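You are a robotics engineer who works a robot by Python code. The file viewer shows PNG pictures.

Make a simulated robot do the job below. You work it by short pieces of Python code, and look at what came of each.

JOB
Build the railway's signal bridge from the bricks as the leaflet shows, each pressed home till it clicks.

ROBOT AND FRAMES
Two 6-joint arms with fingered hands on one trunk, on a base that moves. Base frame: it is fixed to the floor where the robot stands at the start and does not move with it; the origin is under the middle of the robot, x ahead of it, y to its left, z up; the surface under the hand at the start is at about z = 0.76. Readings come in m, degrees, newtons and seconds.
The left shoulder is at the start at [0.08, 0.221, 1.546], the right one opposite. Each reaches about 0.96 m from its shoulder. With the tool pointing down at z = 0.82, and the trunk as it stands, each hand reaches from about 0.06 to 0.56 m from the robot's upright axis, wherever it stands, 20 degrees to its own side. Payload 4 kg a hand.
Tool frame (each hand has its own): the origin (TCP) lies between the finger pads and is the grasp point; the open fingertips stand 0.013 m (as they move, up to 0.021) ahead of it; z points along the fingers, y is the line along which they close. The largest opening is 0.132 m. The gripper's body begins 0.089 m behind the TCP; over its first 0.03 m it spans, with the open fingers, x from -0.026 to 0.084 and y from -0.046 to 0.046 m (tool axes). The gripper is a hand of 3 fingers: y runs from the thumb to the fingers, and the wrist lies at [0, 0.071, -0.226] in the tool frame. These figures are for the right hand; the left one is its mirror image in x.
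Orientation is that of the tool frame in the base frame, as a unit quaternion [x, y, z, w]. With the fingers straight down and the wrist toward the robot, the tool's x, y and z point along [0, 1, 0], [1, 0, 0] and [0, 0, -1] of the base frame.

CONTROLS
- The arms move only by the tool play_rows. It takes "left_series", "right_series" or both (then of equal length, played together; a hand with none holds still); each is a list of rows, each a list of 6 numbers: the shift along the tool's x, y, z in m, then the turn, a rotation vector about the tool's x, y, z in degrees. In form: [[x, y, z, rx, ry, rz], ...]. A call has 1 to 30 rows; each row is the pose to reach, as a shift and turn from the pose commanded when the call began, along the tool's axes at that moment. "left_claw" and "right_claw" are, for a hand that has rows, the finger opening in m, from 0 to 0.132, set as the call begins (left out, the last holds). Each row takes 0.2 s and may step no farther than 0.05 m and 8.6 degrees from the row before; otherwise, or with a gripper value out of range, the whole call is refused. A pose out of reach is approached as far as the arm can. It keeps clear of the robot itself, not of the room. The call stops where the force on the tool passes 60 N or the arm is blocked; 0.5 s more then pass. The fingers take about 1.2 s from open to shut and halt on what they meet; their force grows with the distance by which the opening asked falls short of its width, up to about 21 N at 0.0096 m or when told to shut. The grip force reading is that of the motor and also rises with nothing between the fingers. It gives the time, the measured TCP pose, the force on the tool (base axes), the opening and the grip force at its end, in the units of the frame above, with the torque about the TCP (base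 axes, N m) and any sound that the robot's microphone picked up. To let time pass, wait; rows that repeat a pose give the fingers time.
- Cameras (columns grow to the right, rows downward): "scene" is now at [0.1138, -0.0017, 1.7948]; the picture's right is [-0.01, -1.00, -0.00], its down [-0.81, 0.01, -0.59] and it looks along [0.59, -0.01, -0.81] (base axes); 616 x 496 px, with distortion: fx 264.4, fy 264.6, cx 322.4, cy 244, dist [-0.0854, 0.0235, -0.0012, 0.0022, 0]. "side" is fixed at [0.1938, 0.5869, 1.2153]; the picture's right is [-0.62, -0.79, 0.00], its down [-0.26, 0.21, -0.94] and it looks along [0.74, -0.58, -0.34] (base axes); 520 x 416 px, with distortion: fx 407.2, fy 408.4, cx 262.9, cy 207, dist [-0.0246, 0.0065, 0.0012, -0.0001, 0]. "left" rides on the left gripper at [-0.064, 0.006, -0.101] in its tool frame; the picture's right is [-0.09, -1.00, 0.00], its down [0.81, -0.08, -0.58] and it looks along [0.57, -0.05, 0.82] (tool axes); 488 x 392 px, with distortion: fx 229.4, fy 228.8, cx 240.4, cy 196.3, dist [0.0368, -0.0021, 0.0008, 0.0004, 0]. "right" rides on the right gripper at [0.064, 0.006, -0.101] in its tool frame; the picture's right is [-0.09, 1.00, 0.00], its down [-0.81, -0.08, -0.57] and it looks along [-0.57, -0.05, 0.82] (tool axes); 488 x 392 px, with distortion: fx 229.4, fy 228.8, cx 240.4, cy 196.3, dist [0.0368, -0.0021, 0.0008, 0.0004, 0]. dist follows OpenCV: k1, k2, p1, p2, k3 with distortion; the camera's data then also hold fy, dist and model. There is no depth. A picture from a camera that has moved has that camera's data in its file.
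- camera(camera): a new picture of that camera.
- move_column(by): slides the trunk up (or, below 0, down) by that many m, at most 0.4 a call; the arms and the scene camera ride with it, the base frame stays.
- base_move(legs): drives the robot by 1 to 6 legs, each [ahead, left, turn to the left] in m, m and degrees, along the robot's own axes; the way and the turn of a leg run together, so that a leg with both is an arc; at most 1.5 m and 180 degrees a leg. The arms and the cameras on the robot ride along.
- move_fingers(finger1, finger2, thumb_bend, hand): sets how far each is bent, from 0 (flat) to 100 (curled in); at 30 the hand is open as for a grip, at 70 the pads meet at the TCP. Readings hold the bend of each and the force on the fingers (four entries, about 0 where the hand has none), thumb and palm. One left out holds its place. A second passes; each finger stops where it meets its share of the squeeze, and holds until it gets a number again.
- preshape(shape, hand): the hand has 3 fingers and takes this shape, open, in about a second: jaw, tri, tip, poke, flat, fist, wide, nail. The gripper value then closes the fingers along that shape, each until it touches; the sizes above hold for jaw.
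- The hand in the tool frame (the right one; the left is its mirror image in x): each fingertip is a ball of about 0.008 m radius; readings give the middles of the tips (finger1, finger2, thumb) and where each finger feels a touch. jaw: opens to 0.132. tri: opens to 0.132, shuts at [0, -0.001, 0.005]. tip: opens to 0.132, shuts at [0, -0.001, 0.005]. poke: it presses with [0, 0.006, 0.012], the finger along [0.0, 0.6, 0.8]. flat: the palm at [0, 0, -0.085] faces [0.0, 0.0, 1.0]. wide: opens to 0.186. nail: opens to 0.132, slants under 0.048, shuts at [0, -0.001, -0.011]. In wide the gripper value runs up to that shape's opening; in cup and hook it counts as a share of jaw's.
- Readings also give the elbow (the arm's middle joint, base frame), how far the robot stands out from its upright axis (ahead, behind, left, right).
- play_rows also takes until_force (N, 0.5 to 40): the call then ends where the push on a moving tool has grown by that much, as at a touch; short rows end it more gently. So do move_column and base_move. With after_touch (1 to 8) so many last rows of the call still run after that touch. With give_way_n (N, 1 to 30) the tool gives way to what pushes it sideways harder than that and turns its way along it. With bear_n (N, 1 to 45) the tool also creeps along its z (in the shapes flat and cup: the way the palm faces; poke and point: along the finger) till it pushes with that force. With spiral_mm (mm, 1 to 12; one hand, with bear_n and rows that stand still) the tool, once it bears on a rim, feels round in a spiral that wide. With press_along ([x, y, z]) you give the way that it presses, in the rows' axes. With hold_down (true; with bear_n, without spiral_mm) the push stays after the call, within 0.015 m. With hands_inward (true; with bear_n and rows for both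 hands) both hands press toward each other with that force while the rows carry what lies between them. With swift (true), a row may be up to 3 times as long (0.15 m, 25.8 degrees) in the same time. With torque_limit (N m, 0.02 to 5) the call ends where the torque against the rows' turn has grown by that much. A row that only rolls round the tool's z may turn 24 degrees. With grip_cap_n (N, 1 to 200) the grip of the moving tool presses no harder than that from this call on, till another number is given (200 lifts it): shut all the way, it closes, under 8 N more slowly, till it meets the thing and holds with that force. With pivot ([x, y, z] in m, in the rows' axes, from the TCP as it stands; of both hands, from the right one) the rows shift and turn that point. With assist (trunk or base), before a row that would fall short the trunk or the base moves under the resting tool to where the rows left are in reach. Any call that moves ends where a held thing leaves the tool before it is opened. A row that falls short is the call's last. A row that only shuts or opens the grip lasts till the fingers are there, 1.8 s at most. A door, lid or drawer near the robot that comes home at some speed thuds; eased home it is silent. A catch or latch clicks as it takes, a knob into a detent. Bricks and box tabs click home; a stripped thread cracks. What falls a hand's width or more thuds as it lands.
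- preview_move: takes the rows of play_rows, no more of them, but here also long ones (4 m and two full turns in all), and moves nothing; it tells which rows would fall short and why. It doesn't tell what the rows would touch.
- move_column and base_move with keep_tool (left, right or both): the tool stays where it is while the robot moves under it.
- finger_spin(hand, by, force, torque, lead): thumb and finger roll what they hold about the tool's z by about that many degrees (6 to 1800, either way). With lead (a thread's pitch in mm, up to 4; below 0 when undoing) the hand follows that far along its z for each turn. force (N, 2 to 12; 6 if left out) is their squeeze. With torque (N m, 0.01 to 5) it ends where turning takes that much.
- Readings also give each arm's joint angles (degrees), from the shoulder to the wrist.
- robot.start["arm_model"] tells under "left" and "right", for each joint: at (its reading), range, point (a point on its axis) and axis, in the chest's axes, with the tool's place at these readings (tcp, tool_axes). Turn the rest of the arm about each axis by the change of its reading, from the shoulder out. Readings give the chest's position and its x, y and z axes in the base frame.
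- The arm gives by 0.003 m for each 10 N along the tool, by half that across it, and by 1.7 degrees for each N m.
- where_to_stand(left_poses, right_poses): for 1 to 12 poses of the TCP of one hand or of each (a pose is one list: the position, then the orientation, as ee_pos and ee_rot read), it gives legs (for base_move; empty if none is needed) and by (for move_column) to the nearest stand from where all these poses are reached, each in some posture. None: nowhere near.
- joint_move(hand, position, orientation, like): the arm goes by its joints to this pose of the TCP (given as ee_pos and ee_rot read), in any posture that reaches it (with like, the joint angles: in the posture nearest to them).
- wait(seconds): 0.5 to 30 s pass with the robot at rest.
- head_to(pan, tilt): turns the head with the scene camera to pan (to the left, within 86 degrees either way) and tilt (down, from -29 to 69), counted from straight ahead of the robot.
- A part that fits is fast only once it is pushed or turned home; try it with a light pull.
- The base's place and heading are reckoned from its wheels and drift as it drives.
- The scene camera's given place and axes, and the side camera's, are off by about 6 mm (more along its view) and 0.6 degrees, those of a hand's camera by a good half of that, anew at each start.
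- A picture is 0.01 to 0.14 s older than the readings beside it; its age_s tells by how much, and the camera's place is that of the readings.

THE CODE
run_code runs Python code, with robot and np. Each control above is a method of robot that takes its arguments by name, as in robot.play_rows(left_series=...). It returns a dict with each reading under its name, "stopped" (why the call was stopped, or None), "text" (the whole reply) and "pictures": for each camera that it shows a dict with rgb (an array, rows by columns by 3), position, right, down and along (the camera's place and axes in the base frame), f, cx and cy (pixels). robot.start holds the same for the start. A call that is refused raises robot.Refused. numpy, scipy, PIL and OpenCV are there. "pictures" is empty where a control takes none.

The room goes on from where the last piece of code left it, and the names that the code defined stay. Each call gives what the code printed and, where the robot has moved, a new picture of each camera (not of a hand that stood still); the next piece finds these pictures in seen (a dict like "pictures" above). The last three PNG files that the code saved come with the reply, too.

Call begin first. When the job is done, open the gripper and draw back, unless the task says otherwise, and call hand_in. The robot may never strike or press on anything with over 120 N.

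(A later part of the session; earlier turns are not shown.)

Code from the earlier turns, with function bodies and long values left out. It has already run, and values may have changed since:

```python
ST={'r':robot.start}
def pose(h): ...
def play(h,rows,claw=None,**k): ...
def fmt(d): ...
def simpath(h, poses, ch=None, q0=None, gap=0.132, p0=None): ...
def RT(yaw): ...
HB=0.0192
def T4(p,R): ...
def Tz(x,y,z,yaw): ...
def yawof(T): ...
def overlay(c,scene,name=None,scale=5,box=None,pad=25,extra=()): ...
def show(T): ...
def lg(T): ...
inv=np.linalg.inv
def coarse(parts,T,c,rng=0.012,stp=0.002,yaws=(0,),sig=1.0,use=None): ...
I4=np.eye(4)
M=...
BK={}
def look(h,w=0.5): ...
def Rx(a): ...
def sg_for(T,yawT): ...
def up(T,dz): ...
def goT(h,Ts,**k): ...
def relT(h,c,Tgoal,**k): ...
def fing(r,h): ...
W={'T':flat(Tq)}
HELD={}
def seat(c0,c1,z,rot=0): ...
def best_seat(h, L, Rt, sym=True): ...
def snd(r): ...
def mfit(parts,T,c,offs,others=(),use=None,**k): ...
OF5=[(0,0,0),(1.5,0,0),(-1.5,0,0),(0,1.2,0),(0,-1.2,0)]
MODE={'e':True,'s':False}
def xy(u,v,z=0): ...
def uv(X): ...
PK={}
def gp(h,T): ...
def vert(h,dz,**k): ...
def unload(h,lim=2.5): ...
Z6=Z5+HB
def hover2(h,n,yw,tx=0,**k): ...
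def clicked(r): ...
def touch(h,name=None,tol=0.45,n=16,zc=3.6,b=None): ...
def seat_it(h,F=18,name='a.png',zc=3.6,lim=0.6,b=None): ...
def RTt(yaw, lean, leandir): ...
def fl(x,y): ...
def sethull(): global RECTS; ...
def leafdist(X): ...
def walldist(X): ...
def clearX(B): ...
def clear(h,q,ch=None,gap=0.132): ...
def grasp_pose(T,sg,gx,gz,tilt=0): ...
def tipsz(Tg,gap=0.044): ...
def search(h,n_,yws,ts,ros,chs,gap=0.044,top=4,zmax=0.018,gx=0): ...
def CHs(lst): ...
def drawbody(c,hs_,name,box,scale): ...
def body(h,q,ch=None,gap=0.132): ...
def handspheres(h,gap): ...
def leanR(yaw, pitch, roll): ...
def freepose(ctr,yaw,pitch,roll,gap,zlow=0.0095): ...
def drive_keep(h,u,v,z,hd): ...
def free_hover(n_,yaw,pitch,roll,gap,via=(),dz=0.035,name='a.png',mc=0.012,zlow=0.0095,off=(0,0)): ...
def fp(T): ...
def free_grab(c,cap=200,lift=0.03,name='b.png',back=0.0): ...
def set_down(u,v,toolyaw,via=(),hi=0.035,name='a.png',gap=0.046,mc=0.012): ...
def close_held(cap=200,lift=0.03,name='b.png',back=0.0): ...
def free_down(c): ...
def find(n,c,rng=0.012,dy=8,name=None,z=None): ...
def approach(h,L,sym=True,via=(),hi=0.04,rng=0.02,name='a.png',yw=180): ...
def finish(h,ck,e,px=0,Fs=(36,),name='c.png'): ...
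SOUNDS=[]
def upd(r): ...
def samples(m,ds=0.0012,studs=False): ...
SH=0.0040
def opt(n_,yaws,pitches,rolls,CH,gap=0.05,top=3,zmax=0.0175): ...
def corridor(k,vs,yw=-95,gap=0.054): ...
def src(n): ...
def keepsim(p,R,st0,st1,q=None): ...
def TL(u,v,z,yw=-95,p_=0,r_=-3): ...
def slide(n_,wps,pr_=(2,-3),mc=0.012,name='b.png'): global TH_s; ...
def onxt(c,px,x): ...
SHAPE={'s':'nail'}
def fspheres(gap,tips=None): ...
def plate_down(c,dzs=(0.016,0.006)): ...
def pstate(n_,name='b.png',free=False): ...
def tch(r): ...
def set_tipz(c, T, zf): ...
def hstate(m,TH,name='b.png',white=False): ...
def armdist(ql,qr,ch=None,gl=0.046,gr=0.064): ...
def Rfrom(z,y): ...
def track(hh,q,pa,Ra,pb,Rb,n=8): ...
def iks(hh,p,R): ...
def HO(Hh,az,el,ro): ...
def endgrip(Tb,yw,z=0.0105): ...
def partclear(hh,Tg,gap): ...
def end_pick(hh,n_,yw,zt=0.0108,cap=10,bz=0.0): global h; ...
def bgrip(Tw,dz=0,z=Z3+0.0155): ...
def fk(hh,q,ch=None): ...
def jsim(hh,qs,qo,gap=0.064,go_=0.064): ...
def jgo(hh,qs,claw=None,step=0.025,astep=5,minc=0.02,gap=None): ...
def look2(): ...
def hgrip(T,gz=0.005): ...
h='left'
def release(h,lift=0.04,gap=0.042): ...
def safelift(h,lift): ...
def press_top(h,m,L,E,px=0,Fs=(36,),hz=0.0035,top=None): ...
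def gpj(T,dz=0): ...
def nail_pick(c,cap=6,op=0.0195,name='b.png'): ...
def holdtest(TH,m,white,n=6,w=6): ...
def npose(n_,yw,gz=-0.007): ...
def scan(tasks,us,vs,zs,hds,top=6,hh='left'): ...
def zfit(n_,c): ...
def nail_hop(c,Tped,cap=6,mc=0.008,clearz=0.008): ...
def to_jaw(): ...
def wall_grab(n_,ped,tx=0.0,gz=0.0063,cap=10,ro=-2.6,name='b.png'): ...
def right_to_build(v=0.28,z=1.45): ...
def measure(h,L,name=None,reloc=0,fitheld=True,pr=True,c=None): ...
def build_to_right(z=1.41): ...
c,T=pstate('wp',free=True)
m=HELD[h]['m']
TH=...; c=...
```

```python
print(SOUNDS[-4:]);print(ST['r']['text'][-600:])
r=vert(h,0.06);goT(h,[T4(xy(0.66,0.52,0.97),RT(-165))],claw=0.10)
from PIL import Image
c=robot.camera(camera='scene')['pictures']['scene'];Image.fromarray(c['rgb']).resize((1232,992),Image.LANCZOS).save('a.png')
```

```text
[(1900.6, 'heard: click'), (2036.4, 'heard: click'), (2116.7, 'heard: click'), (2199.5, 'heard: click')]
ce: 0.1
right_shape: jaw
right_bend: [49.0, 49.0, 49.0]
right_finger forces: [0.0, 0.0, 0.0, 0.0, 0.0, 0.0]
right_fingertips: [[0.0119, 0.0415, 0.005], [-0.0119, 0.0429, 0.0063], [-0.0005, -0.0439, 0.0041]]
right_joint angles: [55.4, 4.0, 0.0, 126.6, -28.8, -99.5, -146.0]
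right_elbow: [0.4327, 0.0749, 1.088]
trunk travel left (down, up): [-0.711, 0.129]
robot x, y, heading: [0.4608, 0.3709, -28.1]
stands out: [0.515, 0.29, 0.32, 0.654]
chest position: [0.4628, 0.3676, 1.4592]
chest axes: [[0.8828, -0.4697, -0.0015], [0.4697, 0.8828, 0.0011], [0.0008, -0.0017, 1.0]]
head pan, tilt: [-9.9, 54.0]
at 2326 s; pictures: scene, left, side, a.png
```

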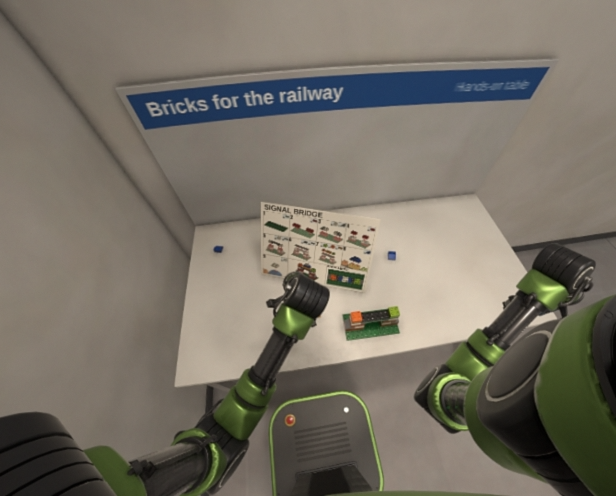

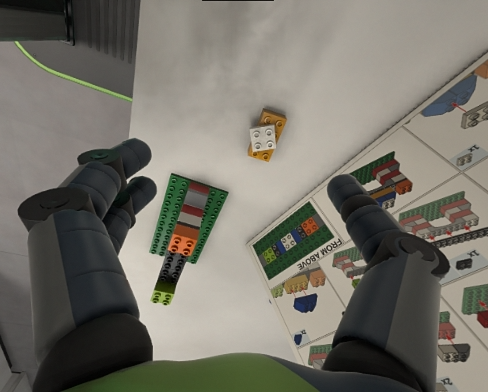

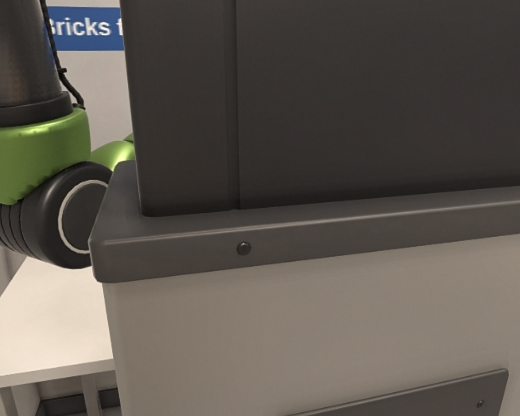

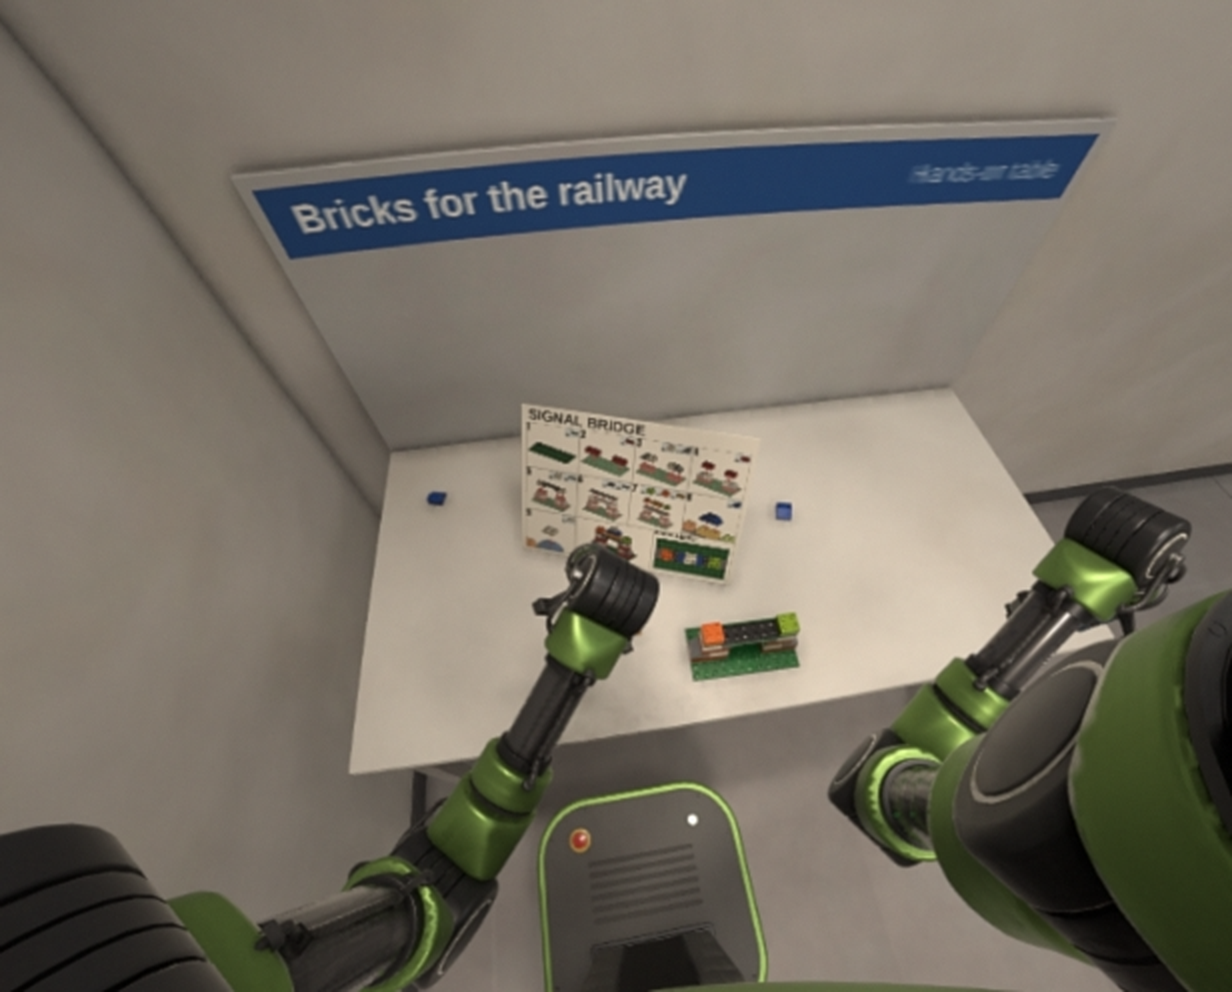

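```python
HELD.pop(h,None)
BK['wp']=dict(k='p22',T=BK['yellow']['T']@Tz(-0.004,0,HB+SH,0))
goT(h,[T4(xy(0.705,0.495,0.835),RT(-179))],claw=0.06)
c=look(h);T,inf=find('yellow',c,0.006,6);BK['yellow']['T']=T
MODE['s']=True
try:
    T,s=coarse([(M['p22'],I4)],BK['wp']['T'],c,0.014,0.001,np.arange(-44,45,3.))
    T,inf=mfit([(M['p22'],I4)],T,c,OF5,dof=range(6),radii=(3,2,1.5,1.2),prior=[3,3,2,6,6,5])
finally:MODE['s']=False
print(show(T),inf['inl'],inf['n'],lg(inv(BK['yellow']['T'])@T).round(1));overlay(c,[(M['b24'] if 'b24' in M else M[BK['yellow']['k']],BK['yellow']['T']),(M['p22'],T)],'a.png',7,pad=35);Twp=T
```

```text
yellow uvz=[0.7083 0.4902 0.7605] tilt=[0. 0.] yawT=92.05 0.8 198 moved 2.5 mm
uvz=[0.7018 0.4912 0.7824] tilt=[-0.49  0.23] yawT=119.60 0.83 200 [ 1.2  6.4 21.9 -0.5  0.1 27.6]
at 2327 s; pictures: scene, left, side, a.png
```

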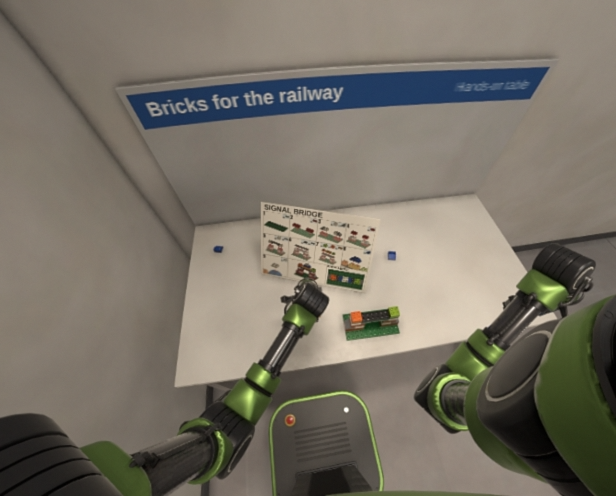

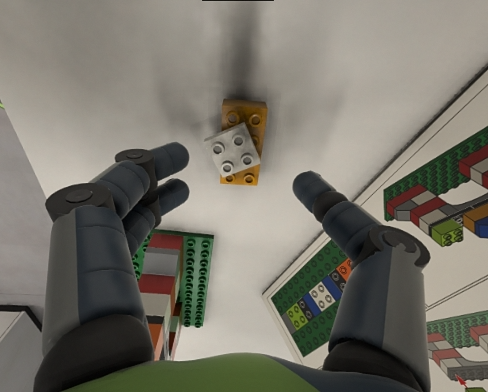

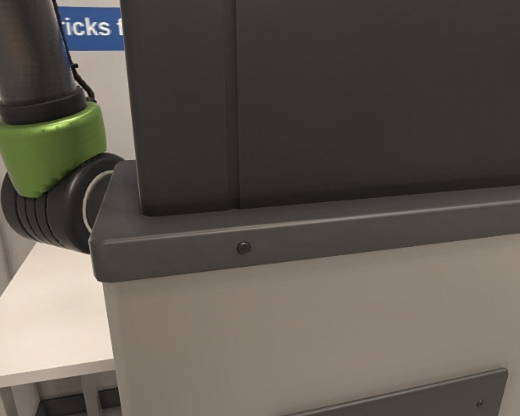

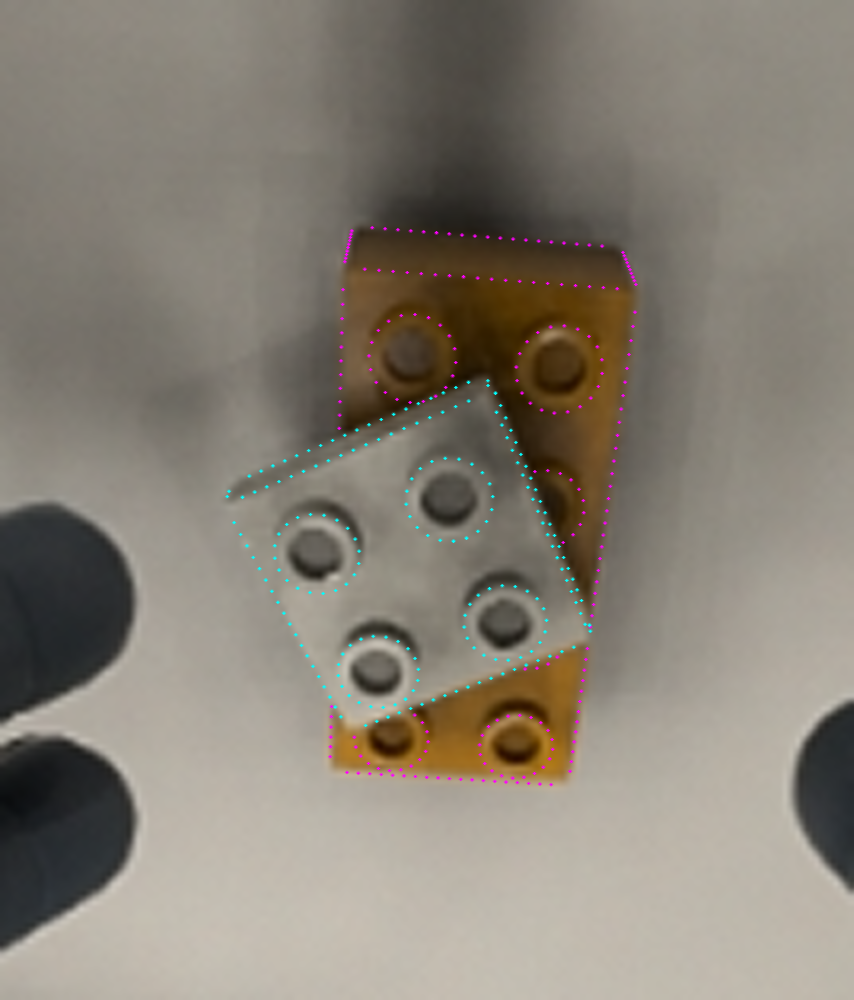

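```python
BK['wp']['T']=Tz(*Twp[:3,3],yawof(Twp))
r=upd(robot.preshape(shape='nail',hand=h));SHAPE['s']='nail';r=play(h,[[0]*6]*6,0.044)
T=BK['wp']['T'];T=max([T,T@Tz(0,0,0,90)],key=lambda t:abs(t[:3,1]@RT(-150)[:,1]));BK['wp']['T']=T
PK[h]=dict(n='wp',sg=sg_for(T,-150),gx=0,gz=-0.007,tilt=0,gap=0.044)
goT(h,[up(gp(h,T),0.035)]);c=look(h);T=zfit('wp',c)
for dz in (0.016,0.006):
    r=relT(h,c,up(gp(h,T),dz),step=0.005);c=look(h);T=zfit('wp',c);print(lg(inv(c['tool'])@up(gp(h,T),dz)).round(1),ST['r'][h+'_mean force'])
c,T_=pstate('wp',free=True);Ty,inf=find('yellow',c,0.003,2)
```

```text
wp uvz=[0.7015 0.4914 0.7831] tilt=[0. 0.] yawT=119.48 0.89 176
wp uvz=[0.7013 0.4921 0.7828] tilt=[0. 0.] yawT=119.37 0.9 174
[ 0.1 -1.1 -0.4  0.3 -0.1  0.3] [-0.01, 0.3, -0.29]
wp uvz=[0.7008 0.4913 0.7836] tilt=[0. 0.] yawT=119.36 0.9 172
[ 0.5  0.3  0.  -0.1  0.3 -0.2] [-0.02, -0.17, 0.09]
uvz=[0.7009 0.4914 0.7836] tilt=[-0.9  -0.25] yawT=119.70 0.95 173 F [0.06, 0.14, 0.2] gap 0.0443 ff [0.0, 0.0, 0.1, 0.0, 0.0, 0.1] tcp z 26.8
[[13.2, 30.1, 15.3], [-10.6, 30.1, 15.2], [0.1, -30.5, 15.2]]
yellow uvz=[0.7074 0.4903 0.7605] tilt=[0. 0.] yawT=92.19 0.8 240 moved 0.9 mm
at 2337 s; pictures: scene, left, side, b.png
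```

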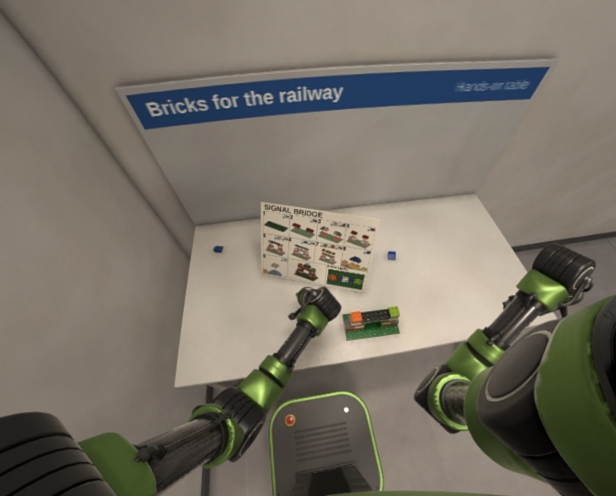

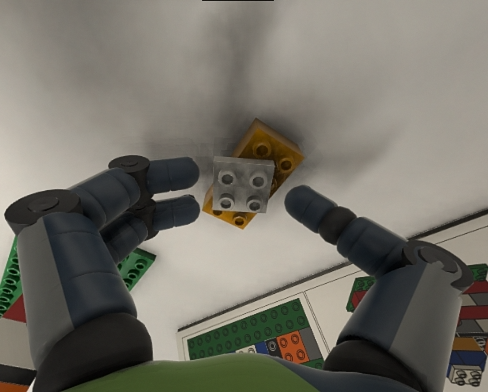

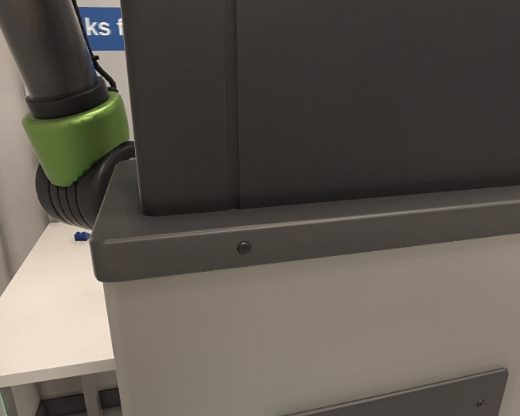

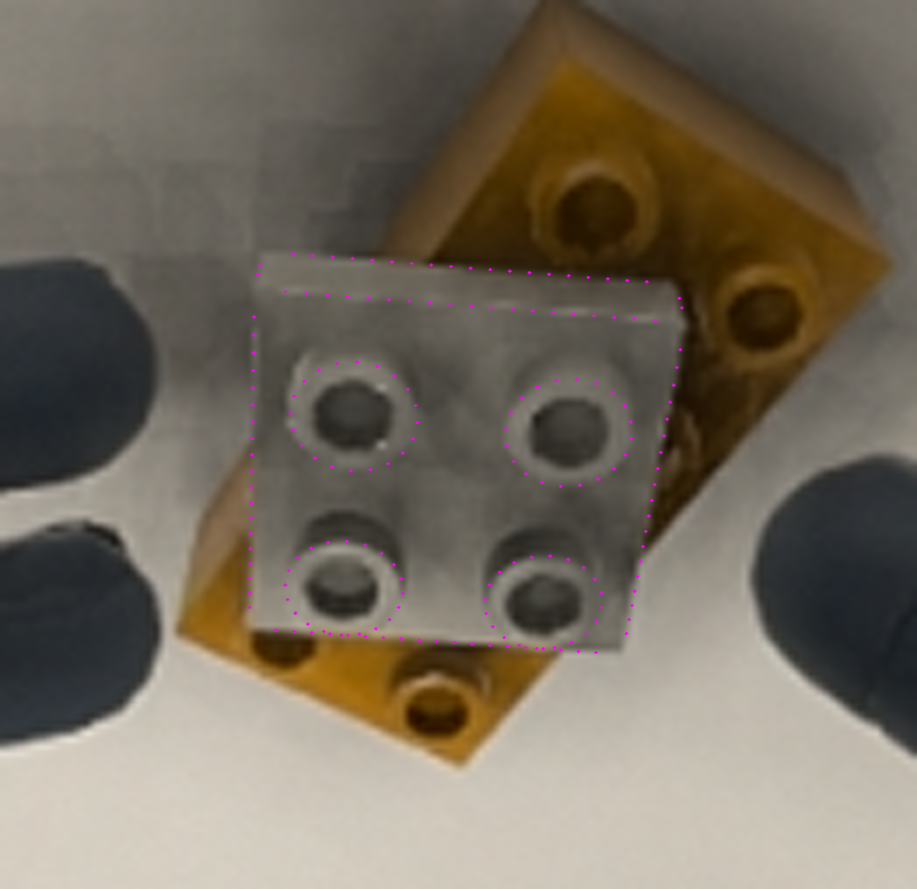

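```python
BK['yellow']['T']=Ty;m=M['p22']
for i in range(3):
    r=relT(h,c,up(gp(h,T),0.0008),step=0.003);c=look(h);T=zfit('wp',c);e=lg(inv(c['tool'])@up(gp(h,T),0.0008));print(e.round(1),ST['r'][h+'_mean force'])
    if np.abs(ST['r'][h+'_mean force']).max()>1.5:raise RuntimeError('contact')
    if np.abs(e[:3]).max()<0.75:break
Ty,inf=find('yellow',c,0.003,2)
TH=inv(up(gp(h,T),0.0045))@T;TH[1,3]=-0.0019
Tped=Ty@Tz(0.008,0,HB+SH,0)
goal=max([Tped@Tz(0,0,0,a)@inv(TH) for a in(0,90,180,270)],key=lambda G:np.trace(G[:3,:3].T@RT(-179)))
r=play(h,[[0]*6]*7,0.0,grip_cap_n=6);print('shut',fing(r,h),tch(r))
r=vert(h,0.008,step=0.001);r=upd(robot.wait(seconds=0.5));ff=r[h+'_finger forces'];print('lifted',r[h+'_mean force'],r[h+'_finger_gap'],ff,tch(r),snd(r))
if not(0.018<r[h+'_finger_gap']<0.026 and min(ff[0],ff[1])>0.8 and ff[4]>2):raise RuntimeError('not held')
c=look(h,0);r=relT(h,c,up(goal,0.004),step=0.004,astep=4)
if r['stopped']:raise RuntimeError(str(snd(r)))
c=look(h);r=relT(h,c,up(goal,0.003),step=0.004);v_=pose(h)[1].T@[0,0,-1.]
r=play(h,[np.r_[v_*0.0008*(i+1),0,0,0] for i in range(10)],until_force=1.2);print(snd(r),fing(r,h))
if not r['stopped'] or 'force' not in str(r['stopped']):raise RuntimeError('no touch on the stand')
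for g in(0.028,0.044):
    r=play(h,[[0]*6]*3,g,grip_cap_n=200);r=upd(robot.wait(seconds=0.5));print(fing(r,h))
    if max(r[h+'_finger forces'])>0.7:raise RuntimeError('nail still touches')
BK['wp']['T']=goal@TH;safelift(h,0.035)
c,T=pstate('wp',free=True);Ty,inf=find('yellow',c,0.003,2);print(lg(inv(Ty)@T).round(1))
```

```text
wp uvz=[0.7011 0.4919 0.7823] tilt=[0. 0.] yawT=119.58 0.91 172
[ 0.1 -0.2  0.7 -0.2 -0.3 -0.4] [0.01, -0.27, 0.15]
yellow uvz=[0.7073 0.4911 0.7605] tilt=[0. 0.] yawT=92.20 0.57 234 moved 0.8 mm
shut gap=0.0246 gf=5.4 ff=[1.9, 1.4, 0.0, 0.0, 3.9, 0.0] tips=[[-0.0117, 0.019, -0.0111], [0.0115, 0.0202, -0.011], [-0.0001, -0.0196, -0.0143]] F=[-0.3, 0.8, 4.6] [(46, 8.3), (37, 8.8), (75, 8.8)]
lifted [-0.07, -0.12, -0.01] 0.0233 [1.8, 1.6, 0.1, 0.1, 3.8, 0.0] [(53, 7.6), (54, 8.9), (76, 10.6)] []
["stopped in row 8 (left hand): the force on the tool changed by as much as was asked; the commanded pose now lies on the row's line, as far along as the tool got"] gap=0.0227 gf=6.4 ff=[2.0, 1.9, 0.0, 0.0, 4.0, 0.1] tips=[[-0.012, 0.019, -0.0102], [0.0121, 0.019, -0.0096], [0.0005, -0.0186, -0.0126]] F=[0.2, -0.6, 0.5]
gap=0.0275 gf=0.2 ff=[0.1, 0.1, 0.1, 0.0, 0.0, 0.0] tips=[[-0.0118, 0.021, -0.0098], [0.0119, 0.0213, -0.0107], [-0.0002, -0.023, -0.0113]] F=[0.1, 0.3, 0.7]
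gap=0.043 gf=0.0 ff=[0.0, 0.1, 0.1, 0.0, 0.1, 0.0] tips=[[-0.0125, 0.03, -0.0096], [0.0121, 0.0305, -0.01], [0.0001, -0.0299, -0.0118]] F=[-0.1, -1.3, 0.0]
uvz=[0.7077 0.4987 0.7826] tilt=[0.14 0.03] yawT=91.49 0.87 166 F [-0.02, -0.15, -0.09] gap 0.043 ff [0.0, 0.0, 0.1, 0.0, 0.1, 0.0] tcp z 58.5
[[12.9, 32.5, 46.0], [-11.7, 32.8, 46.4], [0.8, -27.5, 48.2]]
yellow uvz=[0.7098 0.4912 0.7605] tilt=[0. 0.] yawT=92.26 0.76 179 moved 2.5 mm
[ 7.6  1.8 22.1  0.1  0.  -0.8]
at 2354 s; pictures: scene, left, side, b.png
```

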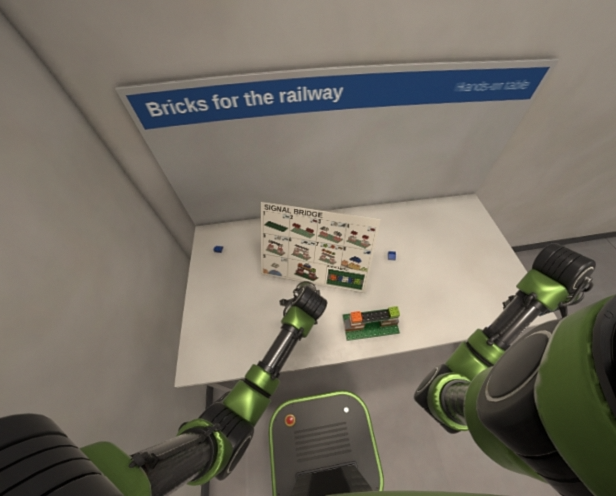

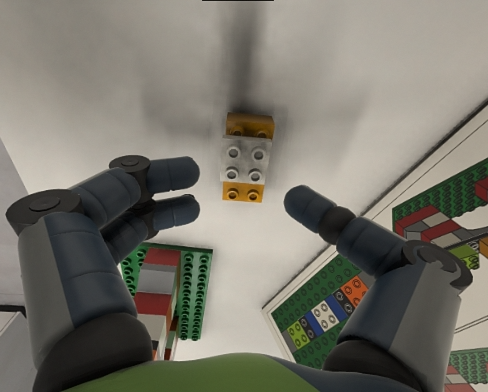

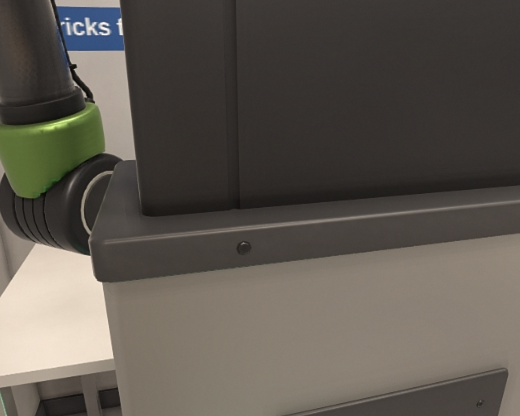

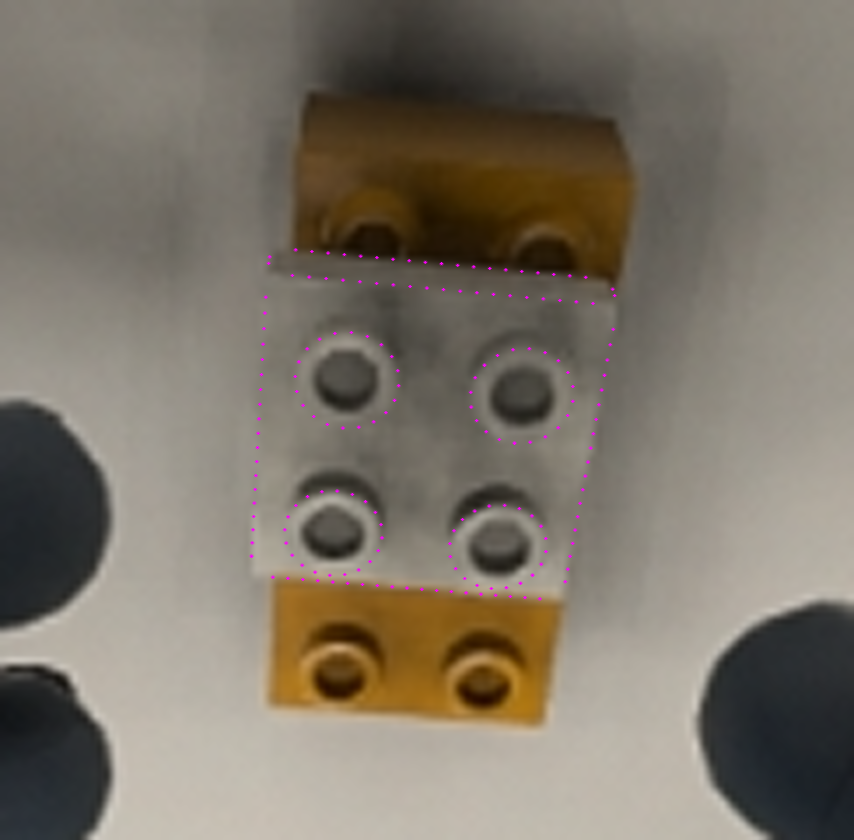

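```python
BK['wp']['T']=Tz(*T[:3,3],yawof(T));BK['yellow']['T']=Ty
r=vert(h,0.02);to_jaw()
def wall_grab2(n_,tx=0.0,gz=0.0043,cap=7,ro=-2.0,lift=0.003,name='b.png',tol=0.7):
    m=M[BK[n_]['k']];T=BK[n_]['T'];Rn=pose(h)[1]
    T=max([T@Tz(0,0,0,a) for a in(0,90,180,270)],key=lambda t:t[:3,1]@Rn[:,1]);T=Tz(*T[:3,3],yawof(T))
    G=lambda T,dz:up(grasp_pose(T,1,-tx,gz),dz)@T4([0,0,0],Rx(ro))
    c=look(h)
    for dz in(0.025,0.008,0.0,0.0,0.0,0.0):
        r=relT(h,c,G(T,dz),step=0.005);c=look(h)
        if snd(r) or np.abs(ST['r'][h+'_mean force']).max()>1.5:raise RuntimeError(str(snd(r)))
        MODE['s']=True
        try:T,inf=mfit([(m,I4)],T,c,OF5+[(0,0,-2),(0,0,2)],dof=(0,1,2,5),radii=(3,2,1.5,1.2),prior=[9,9,3,9,9,30])
        finally:MODE['s']=False
        e=lg(inv(c['tool'])@G(T,dz));print(dz,show(T),inf['inl'],e.round(1))
        if inf['inl']<0.55:overlay(c,[(m,T)],'bad.png',7,pad=35);raise RuntimeError('poor fit')
        BK[n_]['T']=T
        if dz==0 and np.abs(e[:3]).max()<tol:break
    r=play(h,[[0]*6]*8,0.0,grip_cap_n=cap);r=upd(robot.wait(seconds=0.5));t_=tch(r);print(fing(r,h),t_)
    c,TH=hstate(m,inv(c['tool'])@T,name,True)
    if not all(t is not None and abs(t[0])<30 for t in t_) or r[h+'_finger_gap']<0.026:raise RuntimeError('grip not square')
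    vert(h,lift,step=0.001);c,TH=hstate(m,TH,name,True);print(tch(ST['r']),ST['r'][h+'_mean force'])
    return c,TH
c,TH=wall_grab2('wp')
for i in range(3):
    r=upd(robot.wait(seconds=1.5));c,TH=hstate(m,TH,'b.png',True);print(tch(ST['r']),ST['r'][h+'_mean force'])
Ty2,inf=find('yellow',c,0.003,2)
```

```text
0.025 uvz=[0.7071 0.4984 0.782 ] tilt=[0. 0.] yawT=91.55 0.9 [ 0.3 -0.5  0.4 -0.2  0.  -0.1]
0.008 uvz=[0.7074 0.4983 0.7837] tilt=[0. 0.] yawT=91.60 0.85 [ 0.1  0.6  0.5  0.2  0.2 -0. ]
0.0 uvz=[0.7071 0.4974 0.7826] tilt=[0. 0.] yawT=91.61 0.81 [ 0.2 -0.1 -1.1  0.1 -0.4  0.3]
0.0 uvz=[0.7068 0.4987 0.7827] tilt=[0. 0.] yawT=91.57 0.82 [-0.1 -0.4  0.7 -0.   0.1 -0. ]
0.0 uvz=[0.7076 0.4977 0.7825] tilt=[0. 0.] yawT=91.41 0.81 [ 0.1 -0.2 -0.2 -0.   0.1  0.1]
gap=0.0279 gf=7.2 ff=[3.6, 2.7, 0.1, 0.0, 6.2, 0.1] tips=[[-0.013, 0.0228, 0.0054], [0.0119, 0.0218, 0.0051], [0.0001, -0.0232, 0.0035]] F=[-0.3, 0.1, -1.0] [(-3, 7.9), (0, 5.7), (4, 7.4)]
2369.9 [0.0001 0.     0.0087] uvz=[0.7069 0.4977 0.7826] tilt=[-0.49 -0.16] yawT=90.04 0.99 gap 0.0279 ff [3.6, 6.0] [[23.3, 4.3], [21.7, 4.6], [-23.0, 4.2]]
2371.6 [0.0001 0.     0.0087] uvz=[0.7076 0.4985 0.7866] tilt=[-0.55 -0.29] yawT=90.01 0.96 gap 0.0279 ff [3.7, 6.1] [[23.4, 4.2], [21.7, 4.6], [-23.0, 4.1]]
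[(2, 7.7), (-3, 6.3), (2, 7.2)] [0.11, 0.18, -0.12]
2373.6 [0.0001 0.     0.0087] uvz=[0.7076 0.4985 0.7865] tilt=[-0.46 -0.33] yawT=89.93 0.97 gap 0.0279 ff [3.6, 6.1] [[23.4, 4.2], [21.7, 4.5], [-23.0, 4.2]]
[(-5, 7.9), (0, 6.4), (9, 6.6)] [0.2, 0.09, 0.15]
2375.6 [-0.0002  0.0001  0.0086] uvz=[0.7077 0.4985 0.7866] tilt=[-0.45  1.16] yawT=90.49 0.98 gap 0.0275 ff [3.0, 6.4] [[22.7, 3.9], [21.9, 4.1], [-22.9, 4.1]]
[(2, 7.1), (-3, 6.5), (-3, 7.0)] [0.19, -0.3, 0.13]
2377.6 [-0.0001  0.0001  0.0086] uvz=[0.7077 0.4985 0.7866] tilt=[-0.43  1.29] yawT=90.49 0.99 gap 0.0275 ff [3.1, 6.4] [[22.7, 3.9], [21.9, 4.1], [-22.9, 4.2]]
[(1, 7.5), (-8, 5.7), (3, 7.0)] [0.08, 0.04, -0.04]
yellow uvz=[0.71   0.4908 0.7605] tilt=[0. 0.] yawT=92.04 0.85 158 moved 0.5 mm
at 2378 s; pictures: scene, left, side, b.png
```

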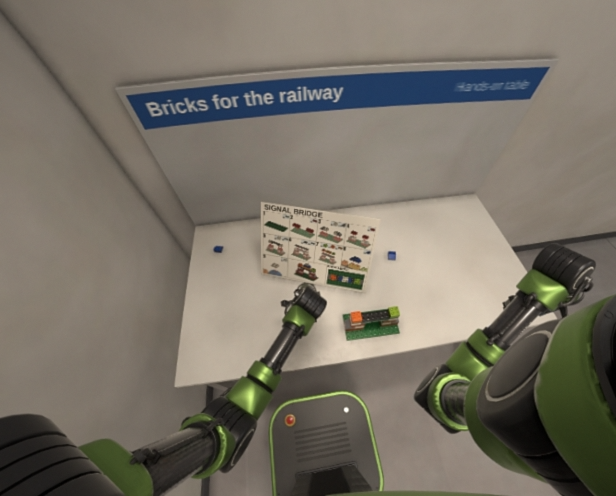

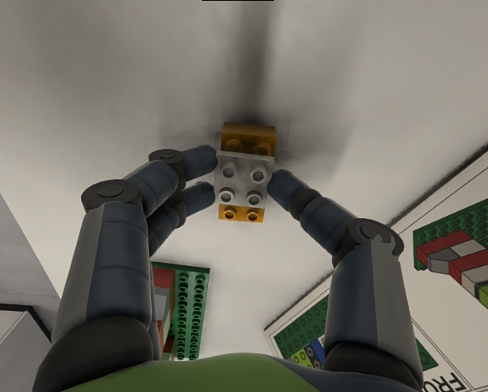

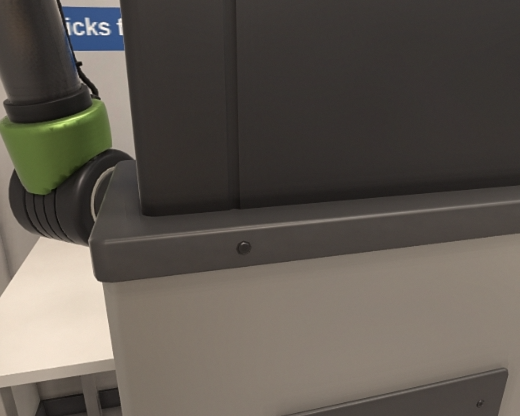

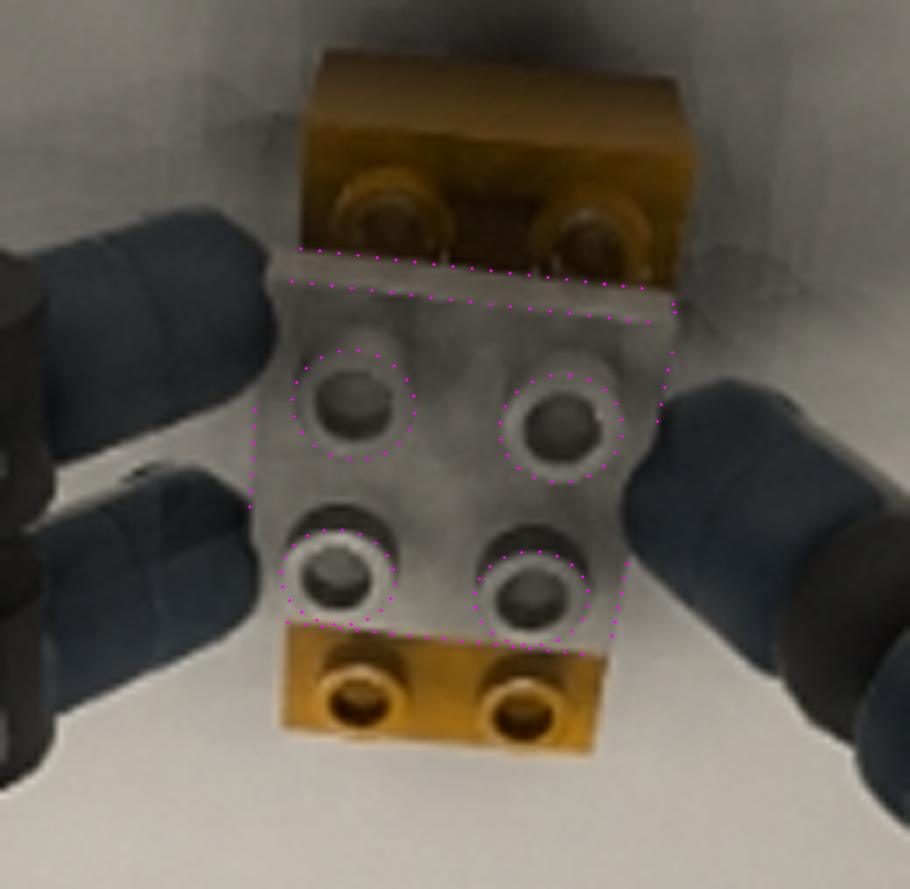

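```python
for i in range(4):
    r=upd(robot.wait(seconds=5));c,TH=hstate(m,TH,'b.png',True);print(tch(ST['r']))
HELD[h]=dict(n='wp',m=m,TH=TH,k='p22');BKwp=BK.pop('wp');BK['yellow']['T']=Ty2
Lp=best_seat(h,seat(1,2,Z6),RT(180),True);G=W['T']@Lp@inv(TH)
path=[up(T4(*pose(h)),0.05),T4(xy(0.67,0.46,0.925),RT(-179)),up(G,0.04),up(G,0.004)]
ok,mm,cl,q,w=simpath(h,[(X[:3,3],X[:3,:3]) for X in path],gap=0.028);print(ok,mm,fmt(cl),q,uv(G[:3,3]))
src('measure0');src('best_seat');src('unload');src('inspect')
```

```text
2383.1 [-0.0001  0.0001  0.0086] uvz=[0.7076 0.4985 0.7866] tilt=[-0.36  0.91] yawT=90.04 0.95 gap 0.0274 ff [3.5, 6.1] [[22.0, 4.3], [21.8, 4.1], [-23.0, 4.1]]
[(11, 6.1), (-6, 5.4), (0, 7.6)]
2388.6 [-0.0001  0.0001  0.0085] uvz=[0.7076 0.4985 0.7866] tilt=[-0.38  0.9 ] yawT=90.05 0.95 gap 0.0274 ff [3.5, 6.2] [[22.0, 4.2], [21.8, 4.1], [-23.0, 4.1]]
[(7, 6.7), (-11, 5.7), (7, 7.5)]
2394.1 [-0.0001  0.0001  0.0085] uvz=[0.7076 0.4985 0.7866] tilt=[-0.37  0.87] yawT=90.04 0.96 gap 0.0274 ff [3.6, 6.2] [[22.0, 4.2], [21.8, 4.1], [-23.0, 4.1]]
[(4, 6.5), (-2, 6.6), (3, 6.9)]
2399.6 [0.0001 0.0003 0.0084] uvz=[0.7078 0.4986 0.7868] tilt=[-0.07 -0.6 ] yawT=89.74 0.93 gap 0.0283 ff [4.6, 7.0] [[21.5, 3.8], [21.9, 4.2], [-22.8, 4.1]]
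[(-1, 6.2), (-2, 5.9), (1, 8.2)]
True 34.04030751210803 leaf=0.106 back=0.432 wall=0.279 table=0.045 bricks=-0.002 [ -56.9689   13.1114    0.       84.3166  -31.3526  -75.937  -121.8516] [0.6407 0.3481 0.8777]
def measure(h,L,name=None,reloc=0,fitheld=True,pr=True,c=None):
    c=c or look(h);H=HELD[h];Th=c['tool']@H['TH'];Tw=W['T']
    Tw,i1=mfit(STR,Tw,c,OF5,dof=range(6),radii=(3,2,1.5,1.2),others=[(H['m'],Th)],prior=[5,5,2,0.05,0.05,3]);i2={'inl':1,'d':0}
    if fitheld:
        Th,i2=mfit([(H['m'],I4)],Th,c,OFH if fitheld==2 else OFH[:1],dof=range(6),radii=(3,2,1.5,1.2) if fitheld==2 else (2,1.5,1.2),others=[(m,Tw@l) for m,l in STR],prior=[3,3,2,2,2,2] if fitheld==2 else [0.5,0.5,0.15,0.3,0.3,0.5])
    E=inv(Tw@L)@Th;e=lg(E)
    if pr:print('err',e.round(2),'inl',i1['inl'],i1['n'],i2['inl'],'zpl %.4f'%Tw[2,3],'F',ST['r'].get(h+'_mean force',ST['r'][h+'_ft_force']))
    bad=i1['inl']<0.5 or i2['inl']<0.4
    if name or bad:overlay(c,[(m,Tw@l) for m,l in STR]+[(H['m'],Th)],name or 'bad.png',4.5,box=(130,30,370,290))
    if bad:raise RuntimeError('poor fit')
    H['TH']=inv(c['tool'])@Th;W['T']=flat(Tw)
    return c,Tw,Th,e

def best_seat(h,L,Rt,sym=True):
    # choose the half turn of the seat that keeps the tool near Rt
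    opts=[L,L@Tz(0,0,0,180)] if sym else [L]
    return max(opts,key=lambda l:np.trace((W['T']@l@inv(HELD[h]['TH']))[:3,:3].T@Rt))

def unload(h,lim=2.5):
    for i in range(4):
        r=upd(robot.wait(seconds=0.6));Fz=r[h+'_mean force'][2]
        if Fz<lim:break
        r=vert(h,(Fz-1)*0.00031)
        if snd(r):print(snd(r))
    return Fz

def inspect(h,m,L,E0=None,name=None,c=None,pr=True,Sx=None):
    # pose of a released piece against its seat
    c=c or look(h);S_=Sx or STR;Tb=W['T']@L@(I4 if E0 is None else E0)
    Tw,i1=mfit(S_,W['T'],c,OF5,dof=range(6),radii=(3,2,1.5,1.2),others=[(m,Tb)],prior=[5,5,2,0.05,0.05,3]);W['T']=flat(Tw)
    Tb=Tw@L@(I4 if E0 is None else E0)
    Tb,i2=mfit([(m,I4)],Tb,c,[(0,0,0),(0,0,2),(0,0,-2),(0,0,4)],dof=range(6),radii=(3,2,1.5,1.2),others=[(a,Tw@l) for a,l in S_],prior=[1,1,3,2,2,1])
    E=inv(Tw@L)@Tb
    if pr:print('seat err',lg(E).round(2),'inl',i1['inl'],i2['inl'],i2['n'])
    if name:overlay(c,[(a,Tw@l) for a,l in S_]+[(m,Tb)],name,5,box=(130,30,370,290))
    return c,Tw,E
at 2400 s; pictures: scene, side, b.png
```

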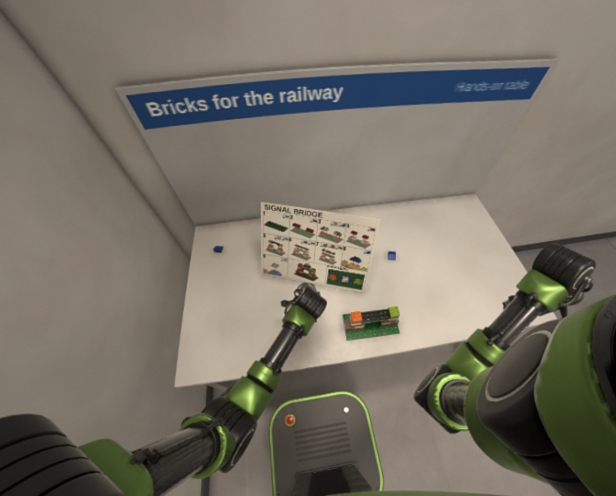

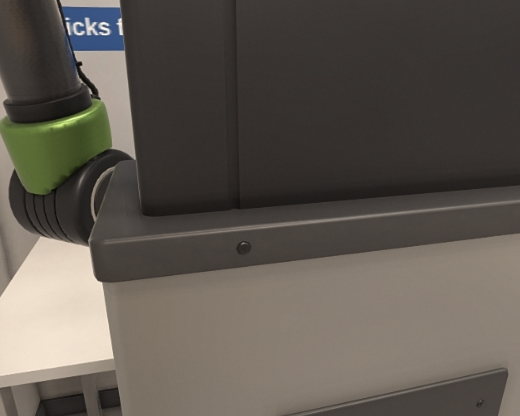

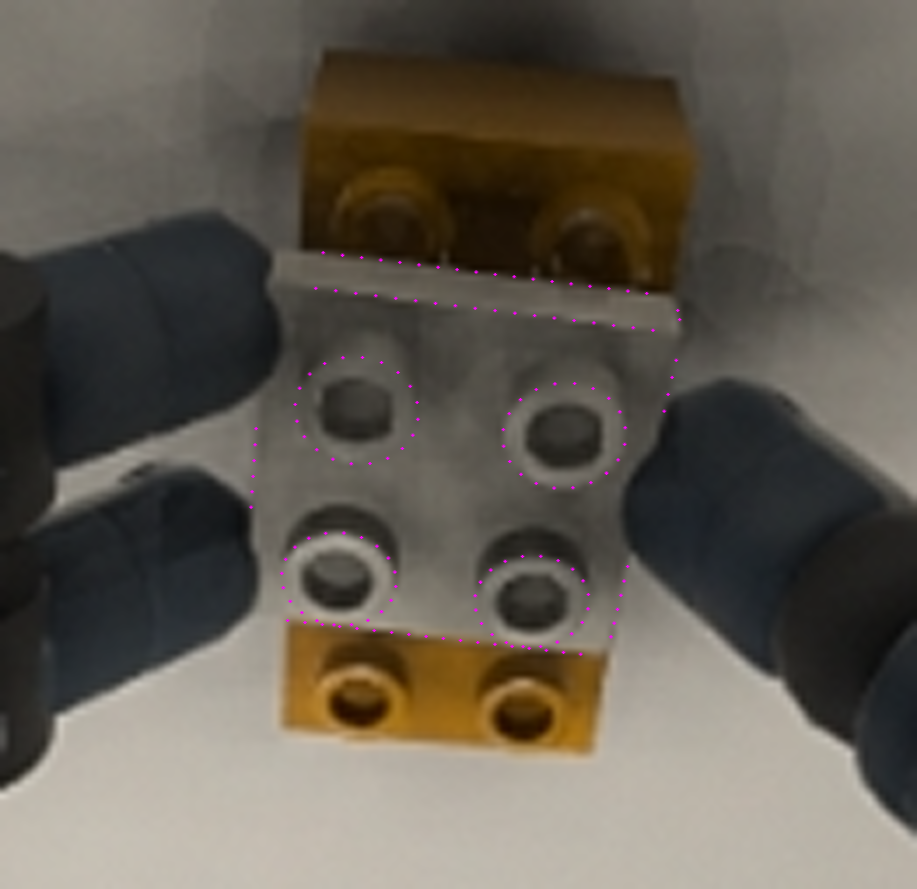

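```python
r=vert(h,0.05,step=0.01)
L=approach(h,seat(1,2,Z6),via=[T4(xy(0.675,0.465,0.915),RT(-179))],name='a.png',hi=0.03,rng=0.02)
c,Tw,Th,e=measure(h,L,'a.png',fitheld=2);print(fing(ST['r'],h),tch(ST['r']))
```

```text
err [-2.95 -0.81 29.82 -0.11 -0.22  0.46] inl 0.87 1059 1.0 zpl 0.7607 F [-0.13, -0.05, 0.33]
map shift [-0.4  1.   0.   0.   0.   0. ]
err [-2.63 -0.78 29.99  0.03 -0.4   0.55] inl 0.89 1059 1.0 zpl 0.7606 F [0.01, 0.0, 0.03]
gap=0.0283 gf=7.1 ff=[3.6, 2.7, 0.0, 0.0, 6.3, 0.0] tips=[[-0.012, 0.0207, 0.0053], [0.0119, 0.0218, 0.0051], [0.0001, -0.0232, 0.0035]] F=[0.0, 0.3, -0.3] [(4, 6.5), (1, 5.9), (8, 7.2)]
at 2405 s; pictures: scene, left, side, a.png
```

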